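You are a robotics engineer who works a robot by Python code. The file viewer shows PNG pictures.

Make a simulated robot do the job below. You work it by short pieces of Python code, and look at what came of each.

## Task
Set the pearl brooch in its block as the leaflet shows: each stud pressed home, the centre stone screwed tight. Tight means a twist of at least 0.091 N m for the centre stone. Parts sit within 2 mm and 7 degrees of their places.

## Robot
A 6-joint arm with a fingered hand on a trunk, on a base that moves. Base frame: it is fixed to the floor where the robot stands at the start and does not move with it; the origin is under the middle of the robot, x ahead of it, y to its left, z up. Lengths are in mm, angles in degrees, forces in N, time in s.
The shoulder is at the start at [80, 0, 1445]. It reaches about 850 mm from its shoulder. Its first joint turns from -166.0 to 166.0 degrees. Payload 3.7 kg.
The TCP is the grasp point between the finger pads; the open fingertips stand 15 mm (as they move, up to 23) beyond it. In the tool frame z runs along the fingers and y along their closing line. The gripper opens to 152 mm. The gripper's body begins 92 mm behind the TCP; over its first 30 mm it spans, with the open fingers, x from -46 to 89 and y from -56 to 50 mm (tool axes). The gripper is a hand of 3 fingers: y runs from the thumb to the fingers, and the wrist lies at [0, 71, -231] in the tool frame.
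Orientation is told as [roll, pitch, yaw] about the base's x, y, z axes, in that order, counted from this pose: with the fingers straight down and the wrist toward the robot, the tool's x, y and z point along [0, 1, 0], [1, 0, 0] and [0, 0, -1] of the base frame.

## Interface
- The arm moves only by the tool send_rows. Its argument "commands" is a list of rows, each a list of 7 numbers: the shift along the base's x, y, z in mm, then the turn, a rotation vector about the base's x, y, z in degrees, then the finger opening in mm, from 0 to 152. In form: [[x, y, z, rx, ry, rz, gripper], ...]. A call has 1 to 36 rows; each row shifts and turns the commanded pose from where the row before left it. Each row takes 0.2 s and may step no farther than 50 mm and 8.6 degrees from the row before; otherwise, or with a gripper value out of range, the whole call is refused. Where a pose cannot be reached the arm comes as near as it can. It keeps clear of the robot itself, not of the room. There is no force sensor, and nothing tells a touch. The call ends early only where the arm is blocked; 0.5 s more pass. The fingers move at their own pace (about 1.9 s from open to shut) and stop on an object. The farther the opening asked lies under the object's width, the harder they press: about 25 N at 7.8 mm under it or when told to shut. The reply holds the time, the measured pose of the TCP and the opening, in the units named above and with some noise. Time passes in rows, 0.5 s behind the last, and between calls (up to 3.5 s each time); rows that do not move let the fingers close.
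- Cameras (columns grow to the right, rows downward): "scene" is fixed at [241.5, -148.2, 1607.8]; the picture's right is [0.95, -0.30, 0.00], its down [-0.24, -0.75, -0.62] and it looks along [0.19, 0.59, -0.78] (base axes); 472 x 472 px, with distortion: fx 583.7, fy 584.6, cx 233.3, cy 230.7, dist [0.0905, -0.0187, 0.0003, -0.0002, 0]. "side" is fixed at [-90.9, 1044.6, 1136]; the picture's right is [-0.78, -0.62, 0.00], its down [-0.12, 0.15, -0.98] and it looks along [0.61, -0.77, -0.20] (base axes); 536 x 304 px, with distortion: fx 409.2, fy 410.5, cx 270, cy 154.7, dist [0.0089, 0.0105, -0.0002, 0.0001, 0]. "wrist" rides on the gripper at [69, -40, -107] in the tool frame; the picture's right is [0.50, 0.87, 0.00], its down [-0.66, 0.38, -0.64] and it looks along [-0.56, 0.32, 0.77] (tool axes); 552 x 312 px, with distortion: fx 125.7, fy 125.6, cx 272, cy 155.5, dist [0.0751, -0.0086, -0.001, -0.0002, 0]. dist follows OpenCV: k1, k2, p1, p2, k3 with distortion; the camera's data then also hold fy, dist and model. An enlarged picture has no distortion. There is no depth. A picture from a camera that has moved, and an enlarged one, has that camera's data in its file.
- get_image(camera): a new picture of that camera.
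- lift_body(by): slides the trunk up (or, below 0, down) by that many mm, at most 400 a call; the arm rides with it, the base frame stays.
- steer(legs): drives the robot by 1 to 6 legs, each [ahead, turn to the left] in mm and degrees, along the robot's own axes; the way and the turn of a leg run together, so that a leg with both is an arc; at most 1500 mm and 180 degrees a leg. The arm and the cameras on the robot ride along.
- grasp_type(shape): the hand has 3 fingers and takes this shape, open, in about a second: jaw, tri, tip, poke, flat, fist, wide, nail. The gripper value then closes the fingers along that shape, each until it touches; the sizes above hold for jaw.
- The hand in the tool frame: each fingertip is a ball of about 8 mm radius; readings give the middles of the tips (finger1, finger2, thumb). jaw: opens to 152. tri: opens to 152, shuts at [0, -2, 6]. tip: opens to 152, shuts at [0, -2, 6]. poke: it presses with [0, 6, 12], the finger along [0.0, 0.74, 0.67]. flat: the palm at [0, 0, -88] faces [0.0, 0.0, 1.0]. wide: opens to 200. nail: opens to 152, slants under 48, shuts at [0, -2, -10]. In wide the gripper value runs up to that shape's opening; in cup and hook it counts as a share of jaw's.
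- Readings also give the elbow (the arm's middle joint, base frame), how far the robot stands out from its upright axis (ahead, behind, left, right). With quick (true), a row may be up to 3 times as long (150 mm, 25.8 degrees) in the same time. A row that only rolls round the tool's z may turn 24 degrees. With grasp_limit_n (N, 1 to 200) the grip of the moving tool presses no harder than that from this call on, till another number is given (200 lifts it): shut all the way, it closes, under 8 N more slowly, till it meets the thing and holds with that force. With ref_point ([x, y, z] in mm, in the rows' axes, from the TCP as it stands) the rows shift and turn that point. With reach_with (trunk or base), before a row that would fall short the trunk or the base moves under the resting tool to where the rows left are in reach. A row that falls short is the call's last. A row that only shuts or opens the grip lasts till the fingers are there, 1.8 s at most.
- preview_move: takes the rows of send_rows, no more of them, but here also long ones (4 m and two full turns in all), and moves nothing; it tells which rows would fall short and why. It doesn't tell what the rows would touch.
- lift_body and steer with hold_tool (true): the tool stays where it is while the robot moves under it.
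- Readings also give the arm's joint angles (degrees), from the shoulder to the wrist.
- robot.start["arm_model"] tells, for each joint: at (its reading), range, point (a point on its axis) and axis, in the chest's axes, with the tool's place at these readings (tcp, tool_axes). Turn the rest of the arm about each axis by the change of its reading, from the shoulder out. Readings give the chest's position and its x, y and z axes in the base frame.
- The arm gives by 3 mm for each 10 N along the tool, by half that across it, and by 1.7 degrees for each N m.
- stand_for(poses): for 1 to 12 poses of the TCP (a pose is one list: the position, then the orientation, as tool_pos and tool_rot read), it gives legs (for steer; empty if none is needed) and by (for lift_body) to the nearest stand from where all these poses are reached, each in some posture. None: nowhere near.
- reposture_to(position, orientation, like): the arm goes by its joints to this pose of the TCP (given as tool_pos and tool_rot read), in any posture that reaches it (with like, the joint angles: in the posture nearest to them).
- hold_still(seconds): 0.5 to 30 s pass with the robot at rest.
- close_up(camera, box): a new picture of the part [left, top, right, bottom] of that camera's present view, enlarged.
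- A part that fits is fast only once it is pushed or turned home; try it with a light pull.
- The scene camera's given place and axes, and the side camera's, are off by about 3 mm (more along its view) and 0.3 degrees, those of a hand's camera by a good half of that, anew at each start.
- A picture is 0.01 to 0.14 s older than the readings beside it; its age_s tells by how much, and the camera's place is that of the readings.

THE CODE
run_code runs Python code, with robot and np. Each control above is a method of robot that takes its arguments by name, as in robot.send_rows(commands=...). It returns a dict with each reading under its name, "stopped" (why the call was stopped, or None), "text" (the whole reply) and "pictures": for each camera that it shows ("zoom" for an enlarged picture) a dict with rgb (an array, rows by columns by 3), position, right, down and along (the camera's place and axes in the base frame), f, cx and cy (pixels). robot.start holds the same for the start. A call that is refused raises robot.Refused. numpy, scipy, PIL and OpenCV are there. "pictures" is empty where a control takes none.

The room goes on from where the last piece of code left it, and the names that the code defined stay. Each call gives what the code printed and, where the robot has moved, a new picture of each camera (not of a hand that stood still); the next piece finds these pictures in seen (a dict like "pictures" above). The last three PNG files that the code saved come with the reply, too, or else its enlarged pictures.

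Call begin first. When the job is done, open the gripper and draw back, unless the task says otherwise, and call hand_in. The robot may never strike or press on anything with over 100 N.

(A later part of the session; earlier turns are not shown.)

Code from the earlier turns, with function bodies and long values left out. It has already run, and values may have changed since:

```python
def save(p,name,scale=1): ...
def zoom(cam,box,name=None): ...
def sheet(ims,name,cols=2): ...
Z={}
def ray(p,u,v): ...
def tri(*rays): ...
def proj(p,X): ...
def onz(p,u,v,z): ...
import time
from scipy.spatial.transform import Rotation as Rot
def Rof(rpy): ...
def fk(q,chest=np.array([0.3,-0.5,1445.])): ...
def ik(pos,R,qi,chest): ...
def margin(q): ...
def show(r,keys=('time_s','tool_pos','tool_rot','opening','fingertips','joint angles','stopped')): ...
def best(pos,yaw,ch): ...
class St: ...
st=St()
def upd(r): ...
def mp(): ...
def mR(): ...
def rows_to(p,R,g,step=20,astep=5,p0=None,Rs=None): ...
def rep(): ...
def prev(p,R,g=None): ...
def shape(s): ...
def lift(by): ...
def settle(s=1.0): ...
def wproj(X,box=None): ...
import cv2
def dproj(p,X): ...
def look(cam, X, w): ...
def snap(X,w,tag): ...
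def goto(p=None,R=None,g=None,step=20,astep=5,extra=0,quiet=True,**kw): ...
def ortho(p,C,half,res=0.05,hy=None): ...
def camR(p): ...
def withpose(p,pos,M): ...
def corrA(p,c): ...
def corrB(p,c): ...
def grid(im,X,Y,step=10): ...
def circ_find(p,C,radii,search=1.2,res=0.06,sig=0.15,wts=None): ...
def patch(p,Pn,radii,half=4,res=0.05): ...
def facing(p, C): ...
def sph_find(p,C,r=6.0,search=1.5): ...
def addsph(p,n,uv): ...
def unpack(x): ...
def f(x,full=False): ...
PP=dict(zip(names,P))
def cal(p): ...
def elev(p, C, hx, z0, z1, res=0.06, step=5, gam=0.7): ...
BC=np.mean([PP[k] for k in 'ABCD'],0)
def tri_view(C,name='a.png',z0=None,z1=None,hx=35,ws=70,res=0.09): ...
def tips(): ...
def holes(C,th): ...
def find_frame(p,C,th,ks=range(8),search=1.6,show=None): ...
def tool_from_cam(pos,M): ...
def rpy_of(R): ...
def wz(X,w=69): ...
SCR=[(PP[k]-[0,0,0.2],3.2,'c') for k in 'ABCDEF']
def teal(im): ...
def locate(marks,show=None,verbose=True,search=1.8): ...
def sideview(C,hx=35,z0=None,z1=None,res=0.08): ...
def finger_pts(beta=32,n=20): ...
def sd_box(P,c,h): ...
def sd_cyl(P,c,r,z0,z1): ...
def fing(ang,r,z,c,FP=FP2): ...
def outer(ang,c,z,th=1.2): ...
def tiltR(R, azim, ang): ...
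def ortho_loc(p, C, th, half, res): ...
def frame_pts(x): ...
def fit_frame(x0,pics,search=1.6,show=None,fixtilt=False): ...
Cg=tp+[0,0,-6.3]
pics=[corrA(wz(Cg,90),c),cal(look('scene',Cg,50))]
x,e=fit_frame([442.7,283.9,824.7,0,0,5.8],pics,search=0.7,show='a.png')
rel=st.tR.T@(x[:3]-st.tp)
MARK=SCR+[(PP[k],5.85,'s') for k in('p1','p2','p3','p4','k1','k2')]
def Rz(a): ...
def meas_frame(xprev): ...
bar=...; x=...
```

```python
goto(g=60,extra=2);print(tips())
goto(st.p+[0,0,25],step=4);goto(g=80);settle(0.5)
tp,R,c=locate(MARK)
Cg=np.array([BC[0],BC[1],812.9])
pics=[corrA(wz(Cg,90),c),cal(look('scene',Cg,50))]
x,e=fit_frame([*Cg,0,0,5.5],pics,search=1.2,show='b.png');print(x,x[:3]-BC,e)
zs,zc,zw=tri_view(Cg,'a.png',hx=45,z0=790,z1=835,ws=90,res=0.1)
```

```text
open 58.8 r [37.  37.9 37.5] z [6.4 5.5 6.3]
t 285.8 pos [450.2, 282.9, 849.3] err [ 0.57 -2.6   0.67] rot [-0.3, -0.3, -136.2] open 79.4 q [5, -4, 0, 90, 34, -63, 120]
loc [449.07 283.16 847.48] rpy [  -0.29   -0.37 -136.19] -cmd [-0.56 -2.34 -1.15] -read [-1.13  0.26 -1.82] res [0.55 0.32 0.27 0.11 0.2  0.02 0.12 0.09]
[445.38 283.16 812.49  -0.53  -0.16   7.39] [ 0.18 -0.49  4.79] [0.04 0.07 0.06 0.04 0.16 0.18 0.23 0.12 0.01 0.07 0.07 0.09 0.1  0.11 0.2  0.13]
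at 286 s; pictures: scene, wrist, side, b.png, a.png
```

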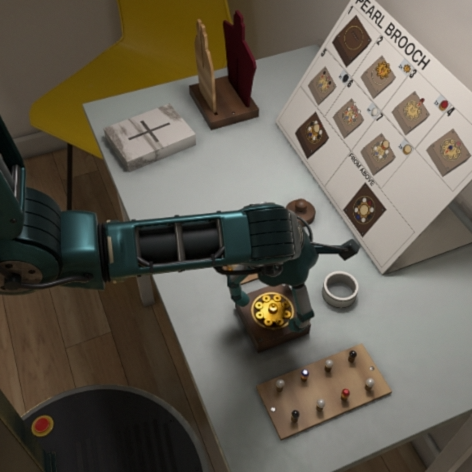

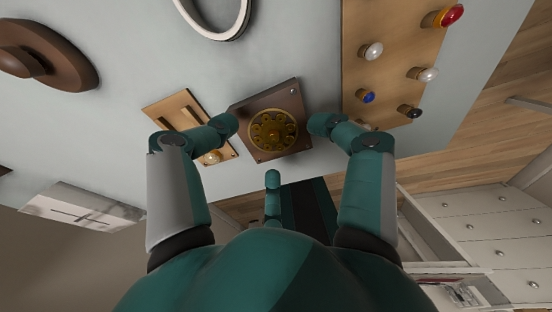

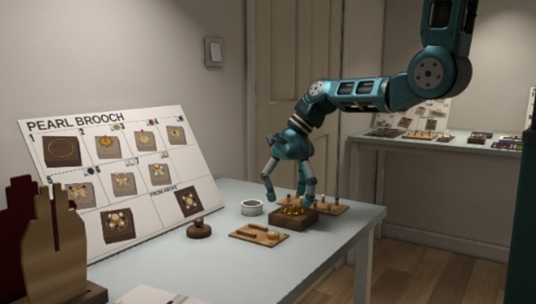

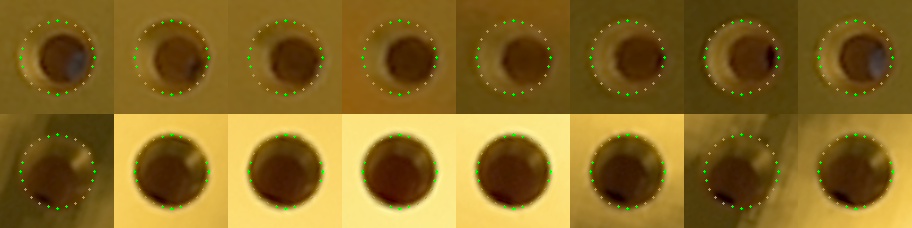

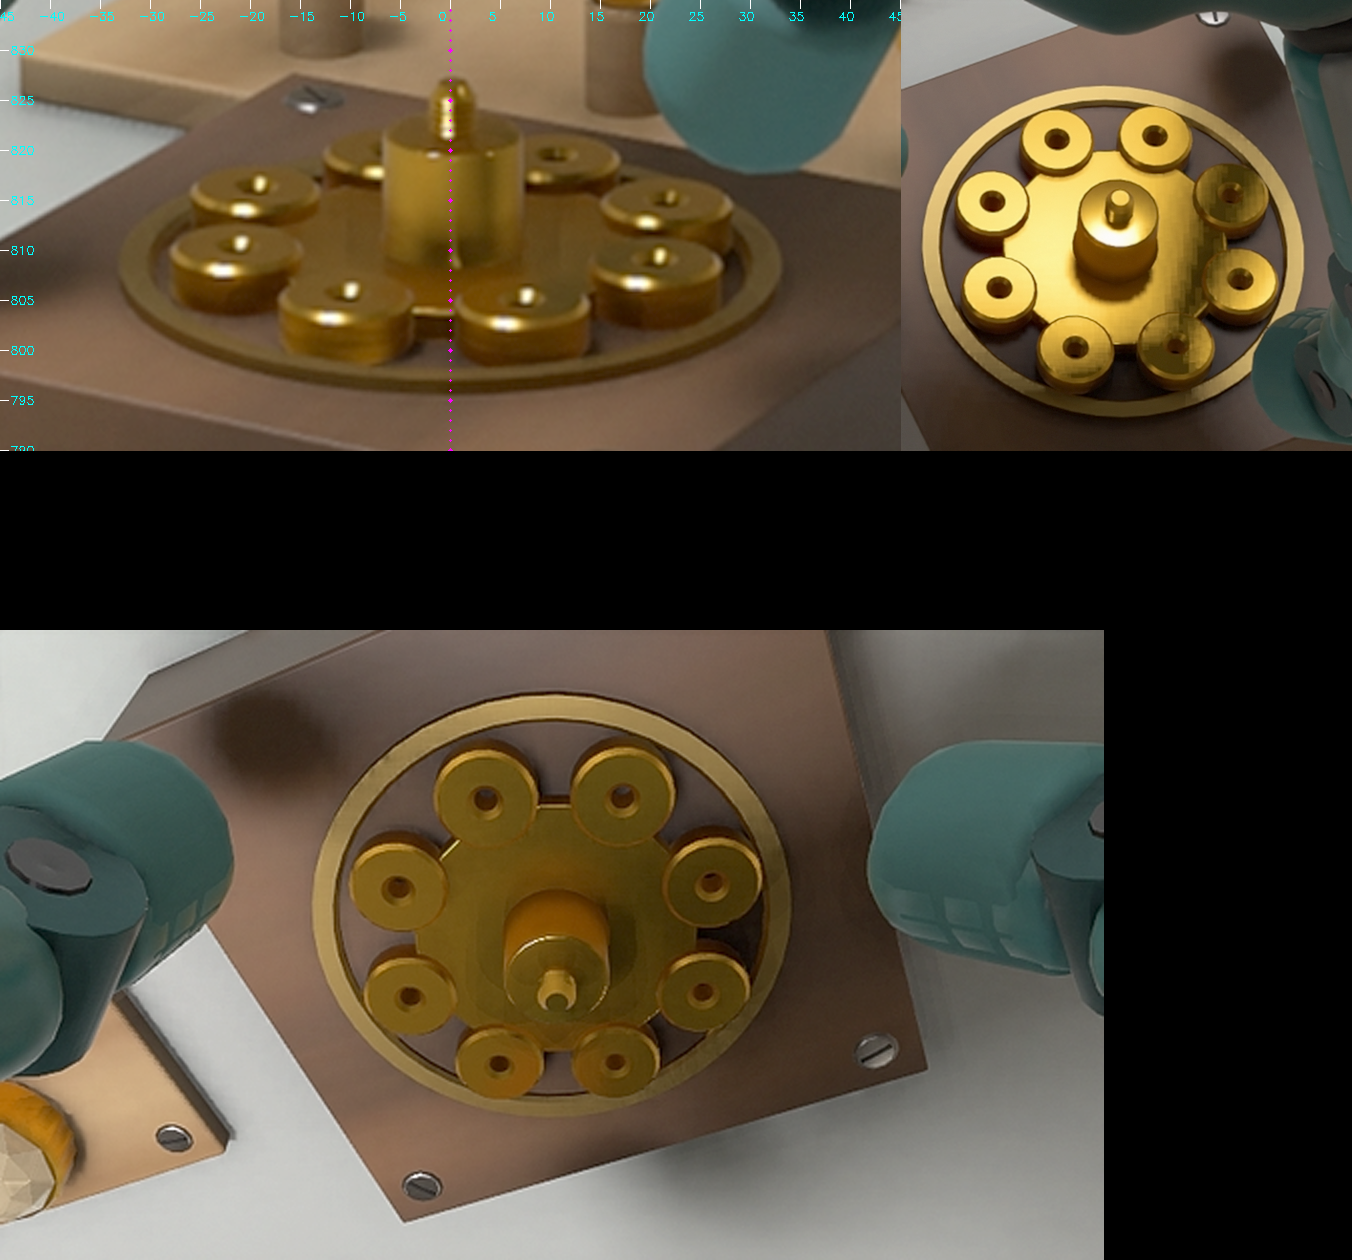

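```python
FX=np.array([445.38,283.2,812.6]);FT=7.4
HB=[(h,2.2,'c') for h in holes(FX,FT)]
goto([447,285,850],[0,0,-115]);upd(robot.hold_still(seconds=0.5))
t0=time.time()
def L(tag):
    tp,R,c=locate(SCR[:4]+HB+[(PP[k],5.85,'s') for k in('p2','k2')],verbose=False,search=1.6)
    print(tag.ljust(16),'t',st.r['time_s'],'true-cmd',tp-st.p,'read-cmd',mp()-st.p,'rpy',rpy_of(R))
L('start')
for k in range(3):
    upd(robot.hold_still(seconds=0.7));L('wait')
for d in ([0,0,-2],[0,0,-2],[0,0,-2],[0,0,-1],[0,0,-1],[0.5,0,0],[0.5,0,0],[0,0.5,0],[0,0.5,0],[-0.5,0,0],[-0.5,0,0],[0,-0.5,0],[0,-0.5,0],[0,0,-2],[0,0,-2]):
    goto(st.p+d);upd(robot.hold_still(seconds=0.5));L(str(d))
print(time.time()-t0)
```

```text
start            t 287.7 true-cmd [-0.86 -2.97 -0.67] read-cmd [-2.3 -3.  -0.2] rpy [  -0.16   -0.3  -114.61]
wait             t 288.4 true-cmd [-0.83 -2.99 -0.59] read-cmd [-2.3 -3.  -0.1] rpy [  -0.15   -0.29 -114.63]
wait             t 289.1 true-cmd [-0.94 -2.98 -0.66] read-cmd [-2.4 -3.  -0.1] rpy [  -0.15   -0.3  -114.62]
wait             t 289.8 true-cmd [-0.89 -2.97 -0.6 ] read-cmd [-2.4 -3.  -0.1] rpy [  -0.17   -0.3  -114.64]
[0, 0, -2]       t 290.8 true-cmd [-0.8  -3.05 -0.52] read-cmd [-1.5 -3.1 -0.2] rpy [  -0.15   -0.17 -114.67]
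[0, 0, -2]       t 291.7 true-cmd [-0.79 -3.05  0.35] read-cmd [-1.5 -2.1  0.5] rpy [  -0.11   -0.24 -114.64]
[0, 0, -2]       t 292.9 true-cmd [-0.85 -3.   -0.12] read-cmd [-1.5 -3.6 -0.1] rpy [  -0.18   -0.28 -114.64]
[0, 0, -1]       t 293.8 true-cmd [-0.5  -2.14 -0.14] read-cmd [-1.  -1.9 -0.4] rpy [  -0.22   -0.26 -114.63]
[0, 0, -1]       t 295.0 true-cmd [-0.85 -2.66 -0.98] read-cmd [-1.5 -3.  -1.2] rpy [  -0.2    -0.28 -114.6 ]
[0.5, 0, 0]      t 295.9 true-cmd [-0.29 -2.99 -0.99] read-cmd [-0.4 -3.4 -1.8] rpy [  -0.2    -0.27 -114.64]
[0.5, 0, 0]      t 296.7 true-cmd [-0.94 -2.97 -1.13] read-cmd [-0.9 -3.4 -1.9] rpy [  -0.17   -0.29 -114.62]
[0, 0.5, 0]      t 297.6 true-cmd [-0.66 -2.56 -0.21] read-cmd [-1.2 -3.6  0. ] rpy [  -0.19   -0.26 -114.64]
[0, 0.5, 0]      t 298.6 true-cmd [-1.31 -1.78 -0.23] read-cmd [-1.3 -2.3  0.2] rpy [  -0.23   -0.27 -114.62]
[-0.5, 0, 0]     t 299.4 true-cmd [-0.87 -1.75 -0.34] read-cmd [-0.7 -2.3  0.2] rpy [  -0.13   -0.32 -114.59]
[-0.5, 0, 0]     t 300.2 true-cmd [-0.43 -1.74 -0.33] read-cmd [-0.2 -2.3  0.2] rpy [  -0.11   -0.3  -114.57]
[0, -0.5, 0]     t 301.2 true-cmd [-0.58 -2.17  0.73] read-cmd [ 0.  -2.2 -0.1] rpy [  -0.24   -0.3  -114.67]
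[0, -0.5, 0]     t 302.2 true-cmd [-0.91 -2.64  0.85] read-cmd [-0.6 -3.1  0.7] rpy [  -0.27   -0.2  -114.68]
[0, 0, -2]       t 303.3 true-cmd [-1.18 -2.74  0.71] read-cmd [-2.2 -2.4  1.3] rpy [  -0.19   -0.22 -114.65]
[0, 0, -2]       t 304.3 true-cmd [-1.15 -2.66  0.59] read-cmd [-0.7 -2.4  0.2] rpy [  -0.19   -0.39 -114.62]
359.87534070014954
at 304 s; pictures: scene, wrist, side, 989_zoom.png, 991_zoom.png, 993_zoom.png
```

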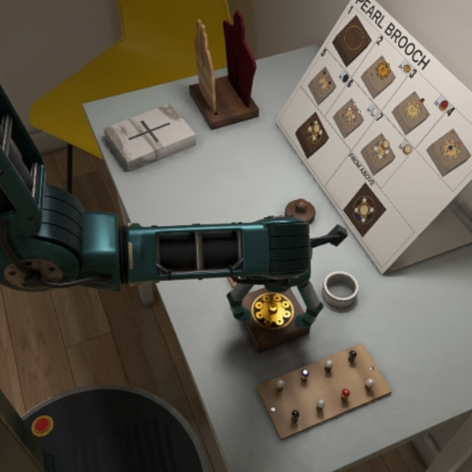

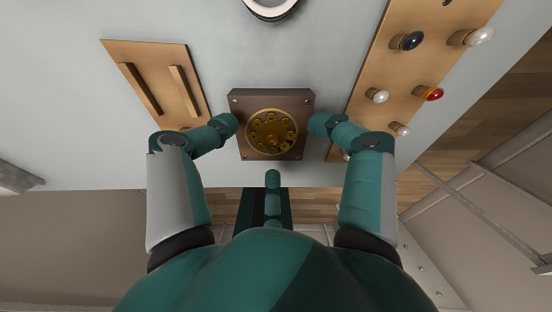

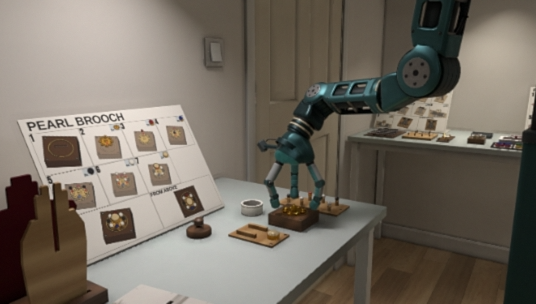

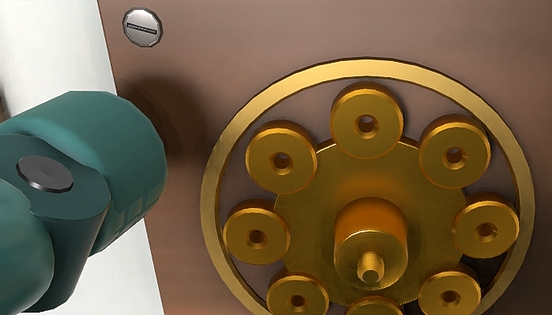

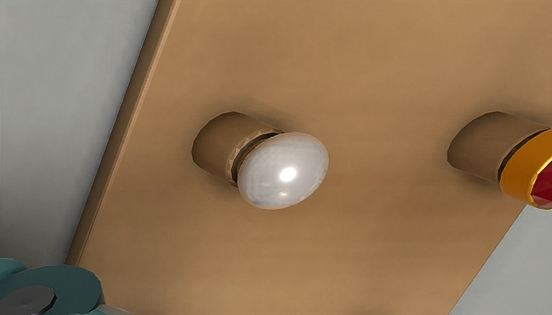

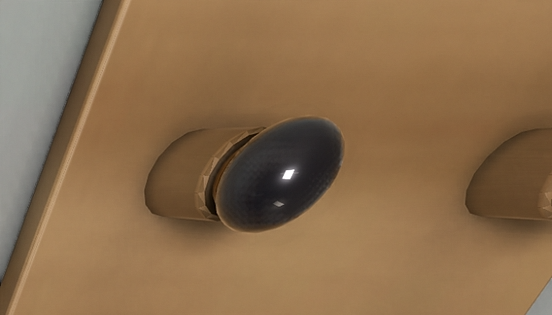

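```python
CH=np.array(st.r['chest position']);CA=np.array(st.r['chest axes']).T
print(CH,st.r['chest axes'])
def best2(pos,R,dz=0):
    pos=CA.T@(np.array(pos,float)-CH);R=CA.T@R;out=None
    for qs in ([8,0,0,85,39,-80,100],[-8,0,0,85,-39,-80,-100],[0,10,0,70,0,-100,0],[0,-5,0,90,8,-50,165]):
        q,e=ik(pos,R,np.array(qs,float),np.array([0,0,dz],float))
        m=margin(q) if e<0.5 else -99
        if out is None or m>out[0]: out=(m,q)
    return out
def gripR(out,alpha,top,roll=0):
    # hand comes in from the azimuth out, leaning alpha; the finger 'top' is on the inner, upper side
    yaw={'thumb':out,'f1':out+120,'f2':out+240}[top]+roll
    return tiltR(Rof([0,0,yaw]),out+180,alpha)
for k in range(8):
    out=FT+45*k;h=holes(FX,FT)[k]+[0,0,20]
    s_=''
    for top in('thumb','f1','f2'):
        s_+=' | '+top+' '+' '.join('%d(%d)'%(m,q[6]) for m,q in [best2(h,gripR(out,a,top)) for a in(25,35,45)])
    print(k,round(out),s_)
```

```text
[  50.6  266.7 1474.6] [[0.9997, -0.0252, 0.0], [0.0252, 0.9997, 0.0], [0.0, 0.0, 1.0]]
0 7  | thumb -99(-2) -99(-2) -99(-2) | f1 36(-112) -99(-108) -99(-113) | f2 34(107) -99(104) -99(109)
1 52  | thumb -99(-24) -99(-24) -99(-24) | f1 24(-147) 27(-144) -99(-132) | f2 21(78) -99(81) -99(87)
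2 97  | thumb 14(-54) -99(143) -99(144) | f1 9(162) -2(174) -4(-176) | f2 7(47) 10(56) 20(65)
3 142  | thumb 45(-77) 37(-64) 28(-52) | f1 52(86) 49(92) 48(109) | f2 6(6) 10(17) 13(29)
4 187  | thumb 43(102) 24(-147) 10(-161) | f1 23(30) 31(19) 39(5) | f2 28(-38) 39(-28) 47(-15)
5 232  | thumb 37(74) 30(63) 22(50) | f1 4(-14) 8(-25) 11(-36) | f2 53(-99) 51(-111) 39(-132)
6 277  | thumb 12(47) -99(35) -99(34) | f1 9(-53) 14(-61) -99(-69) | f2 -1(-173) -5(177) 2(169)
7 322  | thumb -99(21) -99(21) -99(21) | f1 24(-83) -99(-85) -99(-91) | f2 30(141) 33(138) -99(129)
at 304 s; pictures: none, as the robot has not moved
```

```python
FPs=finger_pts(32,12)
def hand_pts(R,Cs,b,r_in):
    # Cs: the stud's centre; the ring of innermost points lies b behind it along the tool's axis
    out=[]
    for ang in (30,150,270):
        a=np.radians(ang);e=np.array([np.cos(a),np.sin(a),0]);l=np.array([-e[1],e[0],0])
        P=np.outer(FPs[:,0]+r_in,e)+np.outer(FPs[:,1],l)+np.outer(-FPs[:,2]-b,[0,0,1])
        out.append(P@R.T+Cs)
    return out
def brooch_sd(P,placed,gem=(0,4)):
    # brooch frame: centre at 0, socket tops at z=0, socket 0 on +x
    D={'post':sd_cyl(P,[0,0],7,-3,8.9).min(),'screw':sd_cyl(P,[0,0],2.2,8,14.2).min(),'block':(P[:,2]+4.3).min()}
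    Hh=holes([0,0,0],0)
    D['sock']=min(sd_cyl(P,h,6.3,-5,0).min() for h in Hh)
    n=99
    for k in placed:
        if k in gem: n=min(n,sd_cyl(P,Hh[k],5.9,1,7.9).min(),(np.linalg.norm(P-Hh[k]-[0,0,6.7],axis=1)-5.9).min())
        else: n=min(n,(np.linalg.norm(P-Hh[k]-[0,0,6.7],axis=1)-5.9).min())
    D['nb']=n;return D
def clear(k,placed,alpha,b,h,r_in,roll=0,side=0):
    R=gripR(45*k,alpha,'thumb',roll)
    if side: R=tiltR(R,45*k+90,side)
    P=np.concatenate(hand_pts(R,holes([0,0,0],0)[k]+[0,0,6.7+h],b,r_in))
    return brooch_sd(P,placed)
for h in (2,3.5):
  for b in (0,1.5,3):
    print('h',h,'b',b)
    for al in (25,30,35,40,45,55):
        r_in=np.sqrt(15.9**2-b*b)-10-0.7
        A=clear(1,[0,2,4,6],al,b,h,r_in);Bq=clear(1,[0,2,4,6],al,b,h,r_in+2.2)
        print('   ',al,{k:round(float(v),1) for k,v in A.items()},'open',{k:round(float(v),1) for k,v in Bq.items()})
```

```text
h 2 b 0
    25 {'post': -3.2, 'screw': -1.0, 'block': -1.4, 'sock': -0.7, 'nb': -2.0} open {'post': -2.7, 'screw': -0.0, 'block': -1.9, 'sock': -0.4, 'nb': -1.2}
    30 {'post': -2.1, 'screw': -1.9, 'block': -2.0, 'sock': -1.0, 'nb': -2.4} open {'post': -1.2, 'screw': -1.2, 'block': -2.5, 'sock': -0.8, 'nb': -1.7}
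    35 {'post': -0.6, 'screw': -2.1, 'block': -2.5, 'sock': -1.8, 'nb': -2.8} open {'post': 0.1, 'screw': -2.2, 'block': -3.1, 'sock': -1.4, 'nb': -1.9}
    40 {'post': 0.4, 'screw': -1.2, 'block': -2.9, 'sock': -2.0, 'nb': -3.1} open {'post': 1.5, 'screw': -1.1, 'block': -3.6, 'sock': -2.0, 'nb': -2.2}
    45 {'post': 1.8, 'screw': 0.1, 'block': -3.3, 'sock': -2.3, 'nb': -3.3} open {'post': 2.8, 'screw': -0.2, 'block': -4.0, 'sock': -2.3, 'nb': -2.6}
    55 {'post': 4.2, 'screw': 2.6, 'block': -3.9, 'sock': -2.5, 'nb': -3.8} open {'post': 5.5, 'screw': 3.0, 'block': -4.8, 'sock': -2.5, 'nb': -3.2}
h 2 b 1.5
    25 {'post': -1.9, 'screw': -1.7, 'block': -0.0, 'sock': 0.3, 'nb': -1.4} open {'post': -1.5, 'screw': -1.3, 'block': -0.5, 'sock': 0.7, 'nb': -0.6}
    30 {'post': -0.8, 'screw': -1.7, 'block': -0.6, 'sock': -0.3, 'nb': -1.7} open {'post': 0.0, 'screw': -1.7, 'block': -1.2, 'sock': -0.0, 'nb': -1.0}
    35 {'post': 0.4, 'screw': -1.0, 'block': -1.2, 'sock': -0.7, 'nb': -2.0} open {'post': 1.5, 'screw': -1.3, 'block': -1.9, 'sock': -0.2, 'nb': -1.4}
    40 {'post': 1.6, 'screw': -0.2, 'block': -1.7, 'sock': -1.1, 'nb': -2.5} open {'post': 2.7, 'screw': 0.0, 'block': -2.4, 'sock': -1.1, 'nb': -1.8}
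    45 {'post': 3.0, 'screw': 1.2, 'block': -2.2, 'sock': -1.7, 'nb': -2.8} open {'post': 4.0, 'screw': 1.1, 'block': -3.0, 'sock': -1.3, 'nb': -2.2}
    55 {'post': 5.6, 'screw': 4.1, 'block': -3.0, 'sock': -2.4, 'nb': -3.4} open {'post': 6.6, 'screw': 4.5, 'block': -3.9, 'sock': -2.5, 'nb': -3.0}
h 2 b 3
    25 {'post': -0.6, 'screw': -1.8, 'block': 1.4, 'sock': 1.3, 'nb': -0.9} open {'post': -0.2, 'screw': -2.0, 'block': 0.9, 'sock': 1.7, 'nb': -0.1}
    30 {'post': 0.4, 'screw': -0.8, 'block': 0.7, 'sock': 0.8, 'nb': -1.0} open {'post': 1.2, 'screw': -1.7, 'block': 0.2, 'sock': 1.3, 'nb': -0.3}
    35 {'post': 1.8, 'screw': 0.1, 'block': 0.1, 'sock': 0.6, 'nb': -1.2} open {'post': 2.6, 'screw': -0.3, 'block': -0.6, 'sock': 0.6, 'nb': -0.6}
    40 {'post': 3.0, 'screw': 1.2, 'block': -0.5, 'sock': -0.2, 'nb': -1.6} open {'post': 4.0, 'screw': 1.0, 'block': -1.2, 'sock': -0.0, 'nb': -0.9}
    45 {'post': 4.2, 'screw': 2.7, 'block': -1.0, 'sock': -0.5, 'nb': -1.9} open {'post': 5.3, 'screw': 2.6, 'block': -1.8, 'sock': -0.4, 'nb': -1.3}
    55 {'post': 6.7, 'screw': 5.6, 'block': -2.0, 'sock': -1.7, 'nb': -2.5} open {'post': 7.8, 'screw': 5.9, 'block': -2.9, 'sock': -1.6, 'nb': -2.2}
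h 3.5 b 0
    25 {'post': -2.1, 'screw': -1.6, 'block': 0.1, 'sock': -0.1, 'nb': -2.0} open {'post': -1.3, 'screw': -0.9, 'block': -0.4, 'sock': 0.1, 'nb': -1.2}
    30 {'post': -0.6, 'screw': -1.9, 'block': -0.5, 'sock': -0.6, 'nb': -2.3} open {'post': 0.2, 'screw': -2.0, 'block': -1.0, 'sock': -0.1, 'nb': -1.7}
    35 {'post': 0.5, 'screw': -1.5, 'block': -1.0, 'sock': -1.0, 'nb': -2.7} open {'post': 1.6, 'screw': -1.6, 'block': -1.6, 'sock': -1.0, 'nb': -2.2}
    40 {'post': 1.9, 'screw': -0.2, 'block': -1.4, 'sock': -1.5, 'nb': -3.1} open {'post': 3.0, 'screw': -0.5, 'block': -2.1, 'sock': -1.3, 'nb': -2.7}
    45 {'post': 3.2, 'screw': 0.8, 'block': -1.8, 'sock': -2.2, 'nb': -3.4} open {'post': 4.3, 'screw': 1.1, 'block': -2.5, 'sock': -1.9, 'nb': -3.0}
    55 {'post': 5.6, 'screw': 3.7, 'block': -2.4, 'sock': -2.3, 'nb': -4.0} open {'post': 6.9, 'screw': 4.2, 'block': -3.3, 'sock': -2.5, 'nb': -3.8}
h 3.5 b 1.5
    25 {'post': -0.8, 'screw': -1.9, 'block': 1.5, 'sock': 1.0, 'nb': -1.4} open {'post': 0.0, 'screw': -1.6, 'block': 1.0, 'sock': 1.5, 'nb': -0.6}
    30 {'post': 0.5, 'screw': -1.4, 'block': 0.9, 'sock': 0.7, 'nb': -1.7} open {'post': 1.5, 'screw': -1.5, 'block': 0.3, 'sock': 0.7, 'nb': -1.0}
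    35 {'post': 1.8, 'screw': -0.6, 'block': 0.3, 'sock': -0.2, 'nb': -2.0} open {'post': 2.9, 'screw': -0.4, 'block': -0.4, 'sock': 0.2, 'nb': -1.4}
    40 {'post': 3.1, 'screw': 0.8, 'block': -0.2, 'sock': -0.3, 'nb': -2.5} open {'post': 4.2, 'screw': 0.6, 'block': -0.9, 'sock': -0.4, 'nb': -1.8}
    45 {'post': 4.4, 'screw': 2.1, 'block': -0.7, 'sock': -1.2, 'nb': -2.7} open {'post': 5.5, 'screw': 2.4, 'block': -1.5, 'sock': -0.8, 'nb': -2.3}
    55 {'post': 6.9, 'screw': 5.1, 'block': -1.5, 'sock': -2.3, 'nb': -3.6} open {'post': 8.0, 'screw': 5.6, 'block': -2.4, 'sock': -2.1, 'nb': -3.3}
h 3.5 b 3
    25 {'post': 0.5, 'screw': -1.1, 'block': 2.9, 'sock': 2.5, 'nb': -0.6} open {'post': 1.3, 'screw': -2.0, 'block': 2.4, 'sock': 2.7, 'nb': -0.0}
    30 {'post': 1.9, 'screw': -0.2, 'block': 2.2, 'sock': 1.7, 'nb': -0.8} open {'post': 2.7, 'screw': -0.6, 'block': 1.7, 'sock': 2.0, 'nb': -0.3}
    35 {'post': 3.1, 'screw': 0.7, 'block': 1.6, 'sock': 1.1, 'nb': -1.2} open {'post': 4.1, 'screw': 0.7, 'block': 0.9, 'sock': 1.4, 'nb': -0.6}
    40 {'post': 4.4, 'screw': 2.2, 'block': 1.0, 'sock': 0.7, 'nb': -1.6} open {'post': 5.4, 'screw': 2.1, 'block': 0.3, 'sock': 0.6, 'nb': -0.9}
    45 {'post': 5.6, 'screw': 3.6, 'block': 0.5, 'sock': -0.1, 'nb': -1.9} open {'post': 6.7, 'screw': 3.8, 'block': -0.3, 'sock': 0.2, 'nb': -1.3}
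    55 {'post': 8.1, 'screw': 6.5, 'block': -0.5, 'sock': -1.1, 'nb': -2.8} open {'post': 9.1, 'screw': 7.0, 'block': -1.4, 'sock': -1.1, 'nb': -2.2}
at 304 s; pictures: none, as the robot has not moved
```

```python
for n,k,uv in (('G','studs1',(100,293)),('I','studs2',(331,197))):
    p=cal(Z[k]);X=onz(p,*uv,785.5);PP[n]=circ_find(p,X,[3.2],1.0,res=0.08)[0];print(n,PP[n])
# the studs stand on a regular grid
gi={'p1':(0,1),'p2':(2,1),'k2':(3,1),'k1':(0,0),'p3':(1,0),'p4':(3,0)}
A=np.array([[1,*gi[k]] for k in gi],float);co=np.linalg.lstsq(A,np.array([PP[k] for k in gi]),rcond=None)[0];print(co,(A@co-np.array([PP[k] for k in gi])).round(2).tolist())
gi.update(blue=(1,1),red=(2,0))
SP={k:np.r_[(np.array([1,*gi[k]])@co)[:2],804.0] for k in gi}
left=['p1','p2','p3','p4','k1','k2']
def tray_marks(skip=()): return [(PP[k],3.2,'c') for k in 'GI']+SCR[2:4]+[(SP[k],5.85,'s') for k in left if k not in skip]
def servo(target,marks,tol=0.45,n=4,step=3):
    for it in range(n):
        tp,R,c=locate(marks);d=np.array(target)-tp
        if np.abs(d).max()<tol: break
        if it<n-1: goto(st.p+d,step=step);upd(robot.hold_still(seconds=0.5))
    return tp,R,c
goto([447,285,855],g=19);upd(robot.hold_still(seconds=1.5))
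S_=SP['red'];prev(S_+[0,0,6],[0,0,-145])
goto(S_+[1,2,45],[0,0,-145]);goto(S_+[1,2,22],step=8);upd(robot.hold_still(seconds=0.5))
servo(S_+[0,0,22],tray_marks(),n=2)
goto(st.p+(S_+[0,0,6.5]-st.tp),step=4);upd(robot.hold_still(seconds=0.5))
servo(S_+[0,0,6.5],tray_marks());print(tips())
zs,zc,zw=tri_view(S_,'a.png',hx=30,z0=782,z1=822,ws=70,res=0.08)
```

```text
G [396.44 143.38 785.5 ]
I [560.01 159.14 785.5 ]
[[420.61 121.82 804.08]
 [ 39.82   3.8   -0.06]
 [ -4.58  47.78  -0.1 ]] [[0.04, 0.02, -0.04], [0.07, -0.06, -0.1], [-0.1, 0.04, 0.14], [-0.13, -0.04, 0.09], [0.11, 0.05, -0.03], [0.02, -0.02, -0.06]]
every row is in reach
loc [499.54 128.98 824.88] rpy [  -0.05   -0.13 -144.55] -cmd [-1.7  -2.44 -1.12] -read [-0.36 -0.02 -0.22] res [0.17 0.39 2.76 0.49 0.17 0.08 0.08 0.08]
loc [501.46 129.29 826.48] rpy [   0.04   -0.15 -144.53] -cmd [-0.48 -2.56 -0.64] -read [0.66 0.39 0.78] res [0.11 0.39 1.58 0.16 0.14 0.09 0.09 0.11]
loc [500.72 128.41 811.65] rpy [   0.05   -0.24 -144.49] -cmd [-0.   -3.57  0.5 ] -read [0.12 0.21 1.35] res [0.13 0.41 0.69 0.41 0.3  0.15 0.09 0.05 0.39]
loc [500.15 129.48 810.69] rpy [  -0.04   -0.08 -144.56] -cmd [-0.1 -3.5  0.7] -read [ 0.35 -0.92  1.09] res [0.13 0.34 0.37 0.51 0.27 0.19 0.07 0.12 0.16]
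open 19.6 r [18.7 17.5 17.5] z [5.7 6.4 6.2]
at 314 s; pictures: scene, wrist, side, a.png
```

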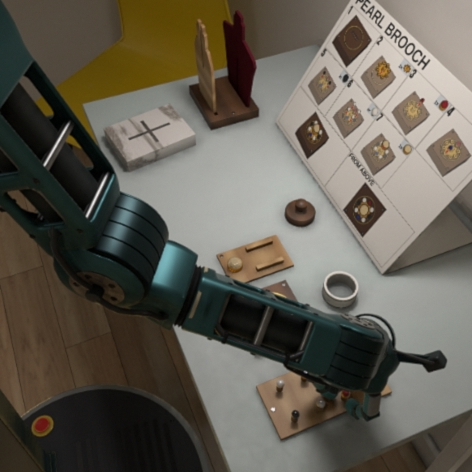

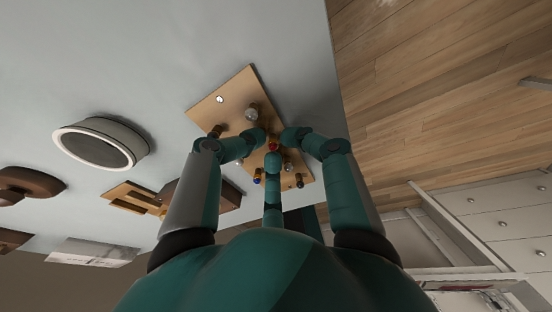

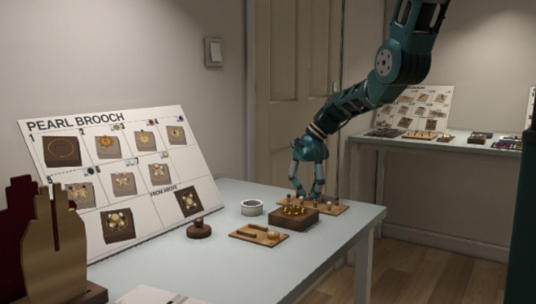

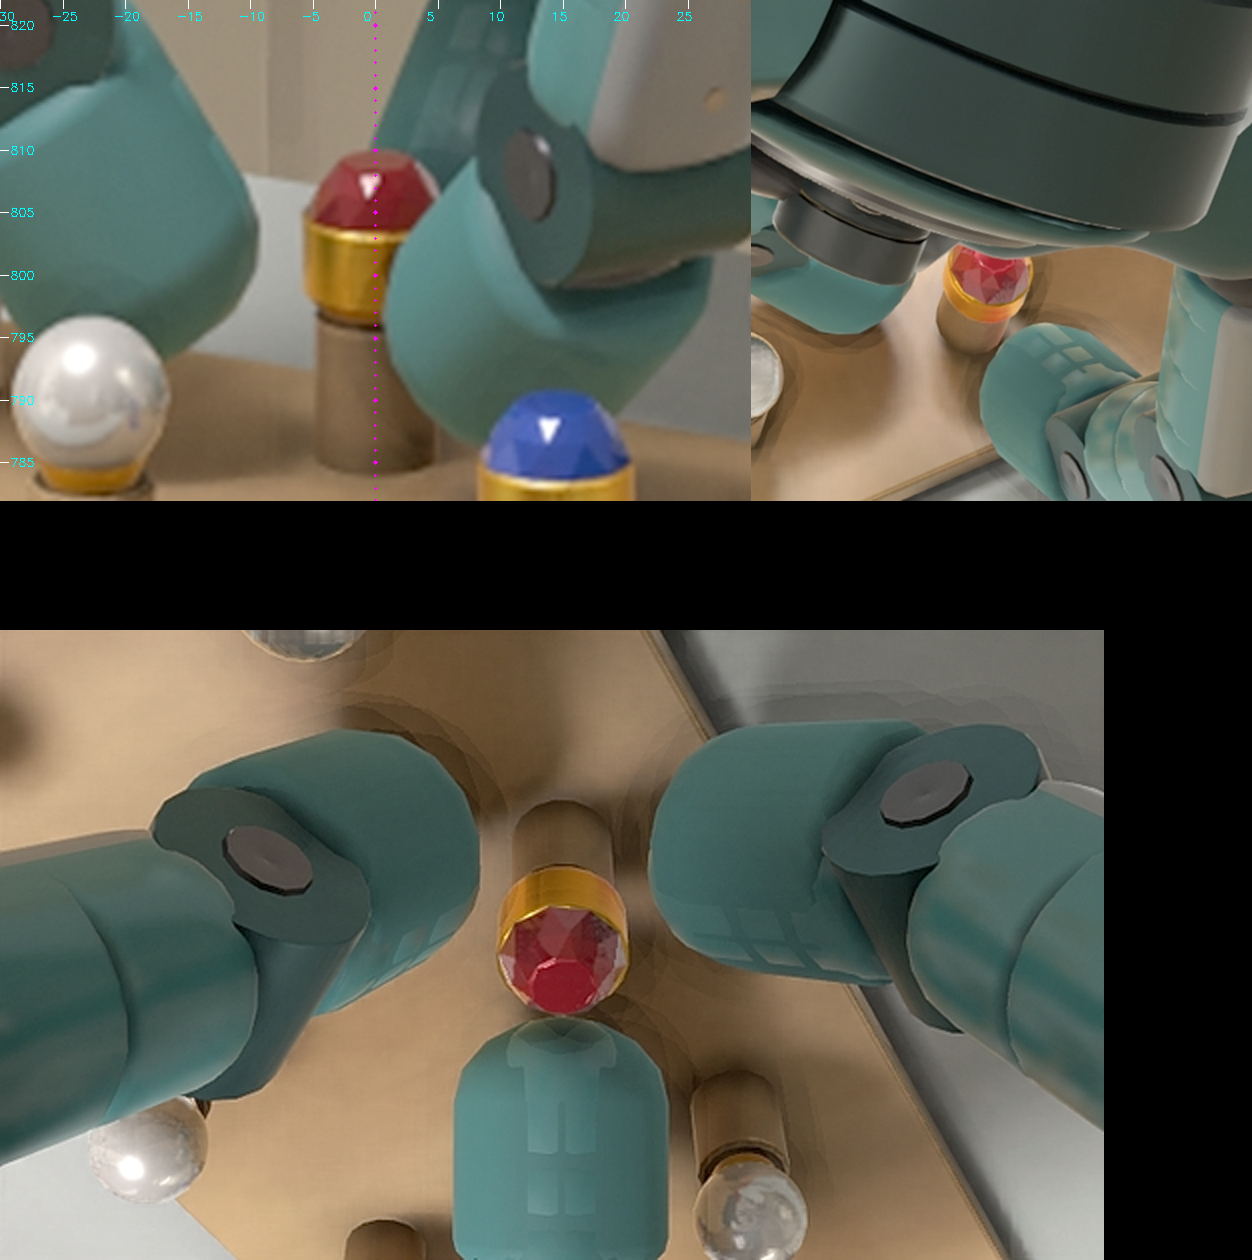

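```python
def pair(C,hx=22,z0=None,z1=None,res=0.08,ws=69):
    a=sideview(C,hx,C[2]-16 if z0 is None else z0,C[2]+14 if z1 is None else z1,res)
    w=wz(C,ws);u,v=proj(w,C);im=np.asarray(w['rgb']).astype(np.uint8)
    im=cv2.getRectSubPix(im,(200,170),(float(u),float(v)-15));im=(255*(im/255.)**0.75).astype(np.uint8)
    im=cv2.resize(im,(int(a.shape[0]*200/170),a.shape[0]),interpolation=cv2.INTER_CUBIC)
    return np.concatenate([a,im],1)
ims=[]
goto(g=0,grasp_limit_n=4);print(tips());upd(robot.hold_still(seconds=1));print(tips());ims.append(pair(S_))
goto(st.p+[0,0,2.5],step=1);upd(robot.hold_still(seconds=2));print(tips());ims.append(pair(S_))
sheet(ims,'a.png',1)
```

```text
open 9.5 r [12.4 11.6 12.4] z [5.9 5.6 6. ]
open 9.5 r [12.4 11.6 12.4] z [5.9 5.6 6. ]
open 9.5 r [12.4 11.6 12.4] z [5.9 5.6 6. ]
at 319 s; pictures: scene, wrist, side, a.png
```

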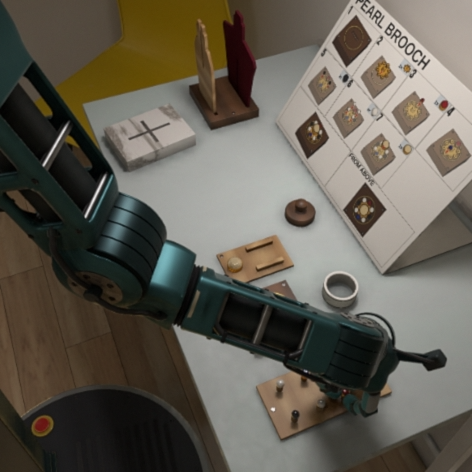

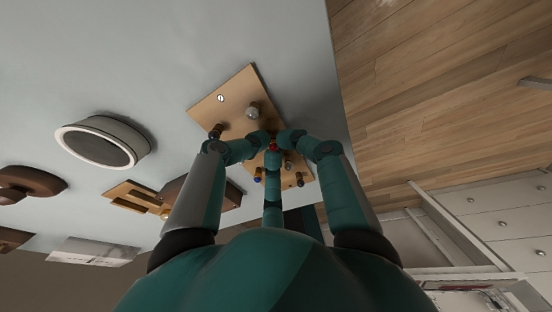

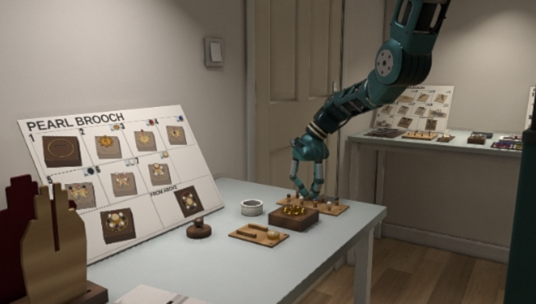

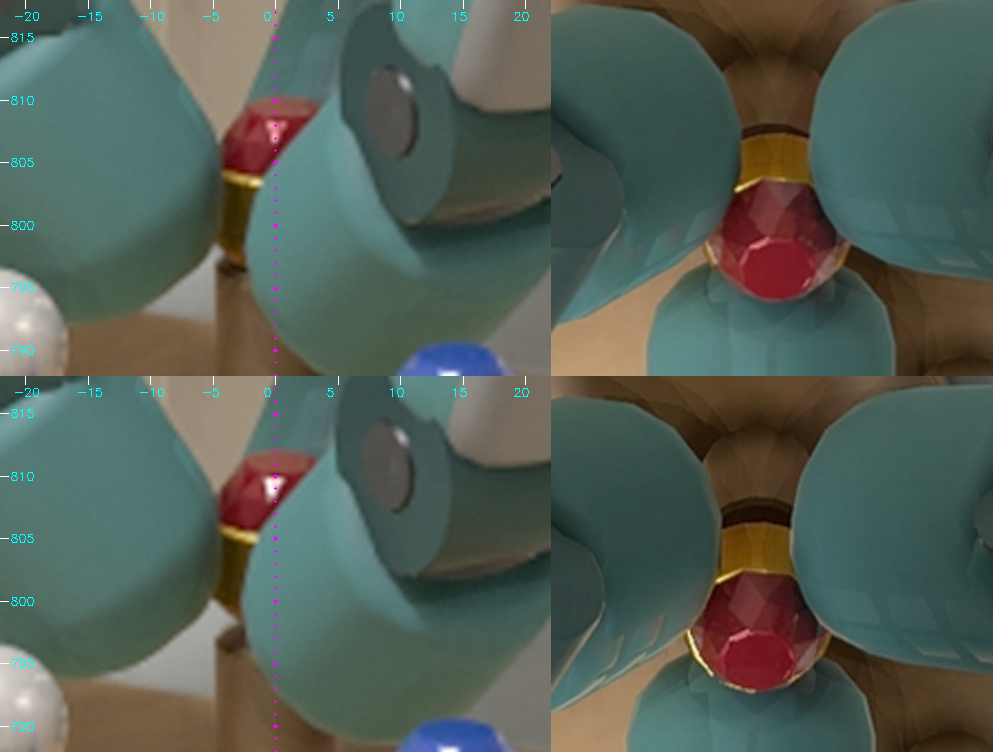

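```python
goto(st.p+[0,0,10],step=2);goto(st.p+[0,0,25],step=6);print(tips())
goto([452,287,852],[0,0,-115],step=10,astep=3);upd(robot.hold_still(seconds=0.5));print(tips())
BMARK=SCR[:4]+HB+[(SP[k],5.85,'s') for k in('p2','k2')]
tp,R,c=locate(BMARK)
Cs=tp+[0,0,-6]
zs,zc,zw=tri_view(Cs,'a.png',hx=20,z0=Cs[2]-18,z1=Cs[2]+12,ws=69,res=0.05)
```

```text
open 10.2 r [12.4 12.2 12.4] z [5.9 5.8 6. ]
open 9.0 r [12.4 12.2 12.4] z [5.9 5.8 6. ]
loc [450.93 284.03 851.48] rpy [  -0.09   -0.25 -114.7 ] -cmd [-1.07 -2.97 -0.52] -read [0.23 1.03 0.48] res [0.37 0.42 0.14 0.03 0.03 1.24 0.05 0.05 0.07]
at 327 s; pictures: scene, wrist, side, a.png
```

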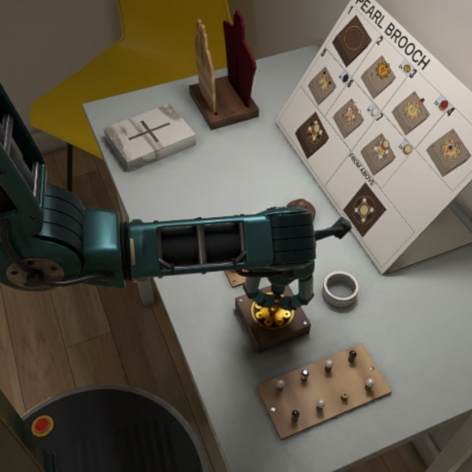

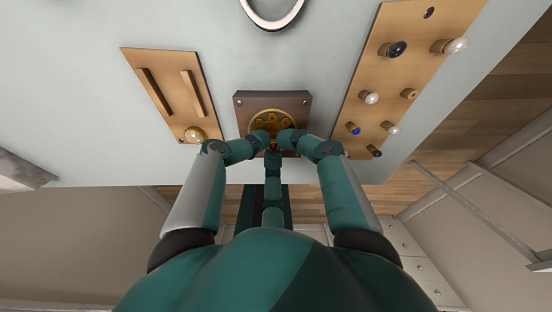

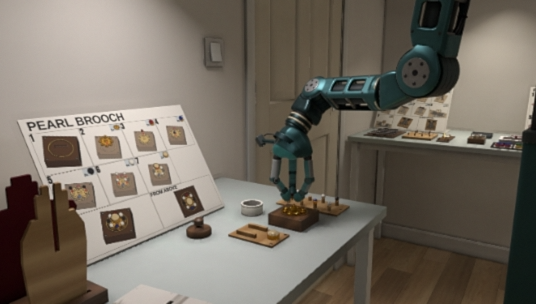

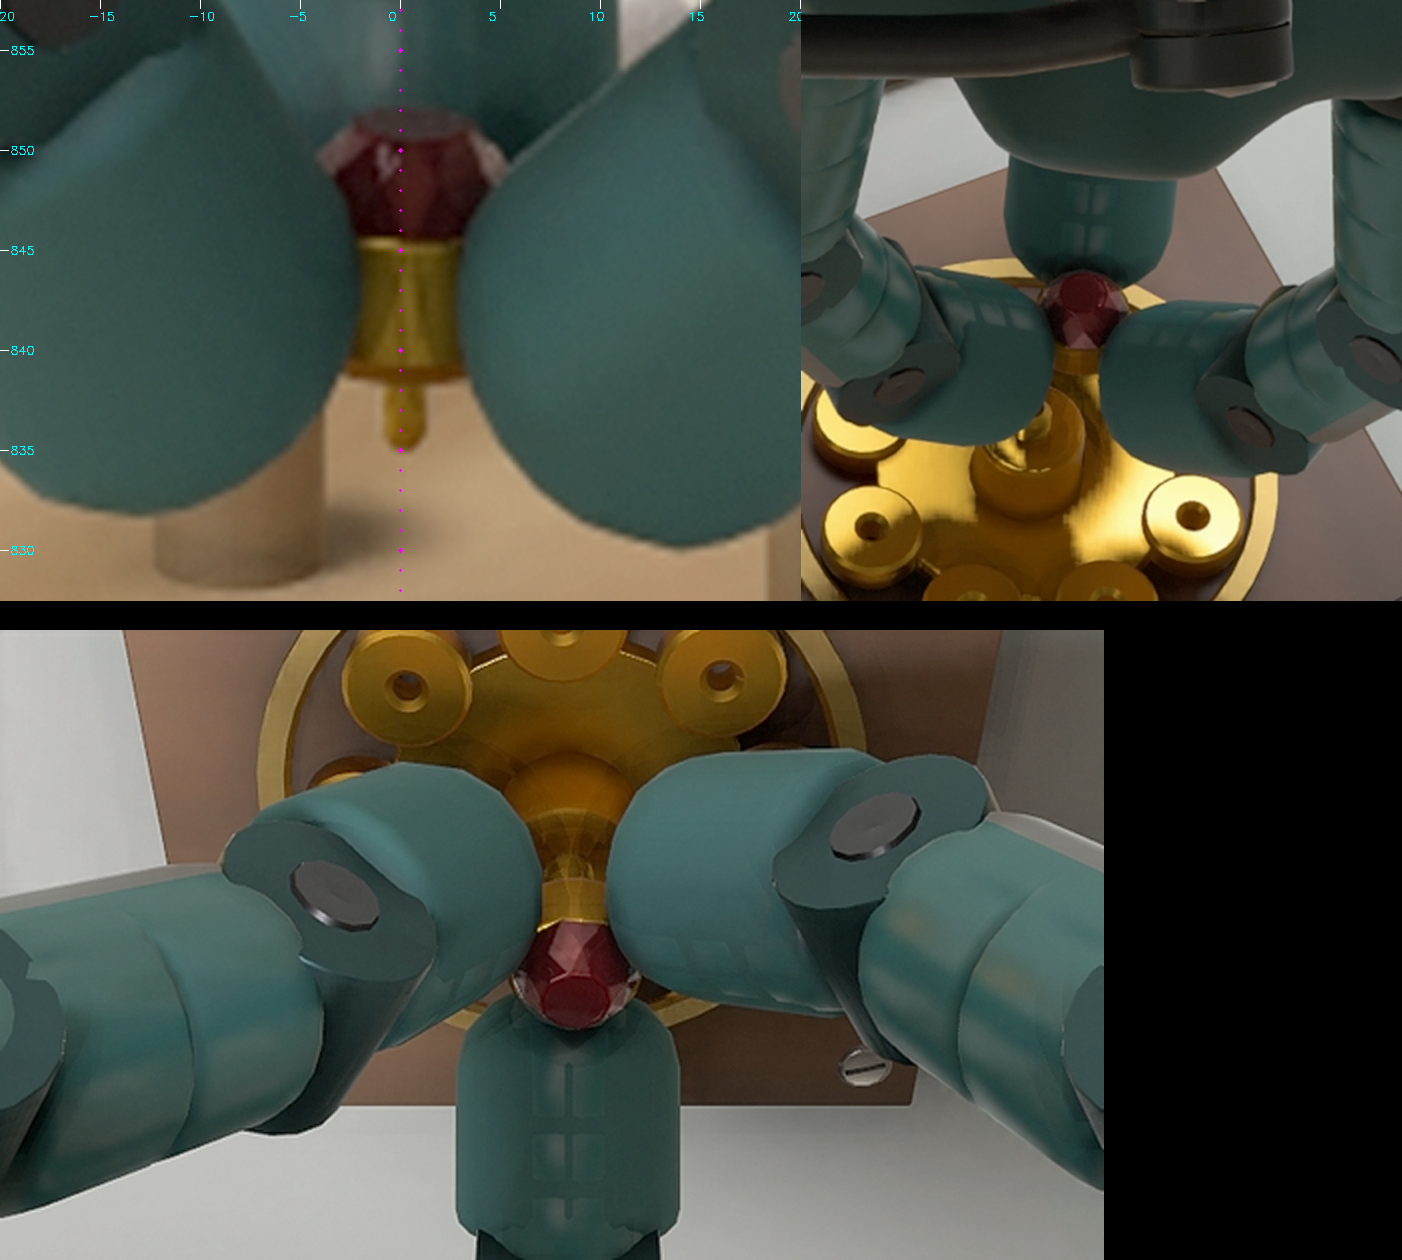

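```python
VW=[(st.tp.copy(),st.tR.copy(),zs,Cs.copy())]
ims=[elev(zs,Cs,9,Cs[2]-14,Cs[2]+9,0.035,step=2)]
for yaw in (-137,-93):
    goto(R=[0,0,yaw],astep=3);upd(robot.hold_still(seconds=0.5))
    tp,R,c=locate(BMARK);Cs=tp+[0,0,-6]
    z_=cal(look('side',Cs,30));VW.append((tp.copy(),R.copy(),z_,Cs.copy()))
    ims.append(elev(z_,Cs,9,Cs[2]-14,Cs[2]+9,0.035,step=2))
sheet(ims,'a.png',3)
```

```text
loc [451.9  285.17 851.55] rpy [  -0.2    -0.19 -136.78] -cmd [-0.1  -1.83 -0.45] -read [0.4  0.67 0.05] res [0.43 0.33 0.27 0.18 0.48 0.15 0.18]
loc [451.5  285.06 851.9 ] rpy [ -0.21  -0.06 -92.98] -cmd [-0.5  -1.94 -0.1 ] -read [0.6  0.76 0.8 ] res [0.23 0.48 0.12 0.05 0.02 0.14 1.29 0.04 0.07]
at 333 s; pictures: scene, wrist, side, a.png
```

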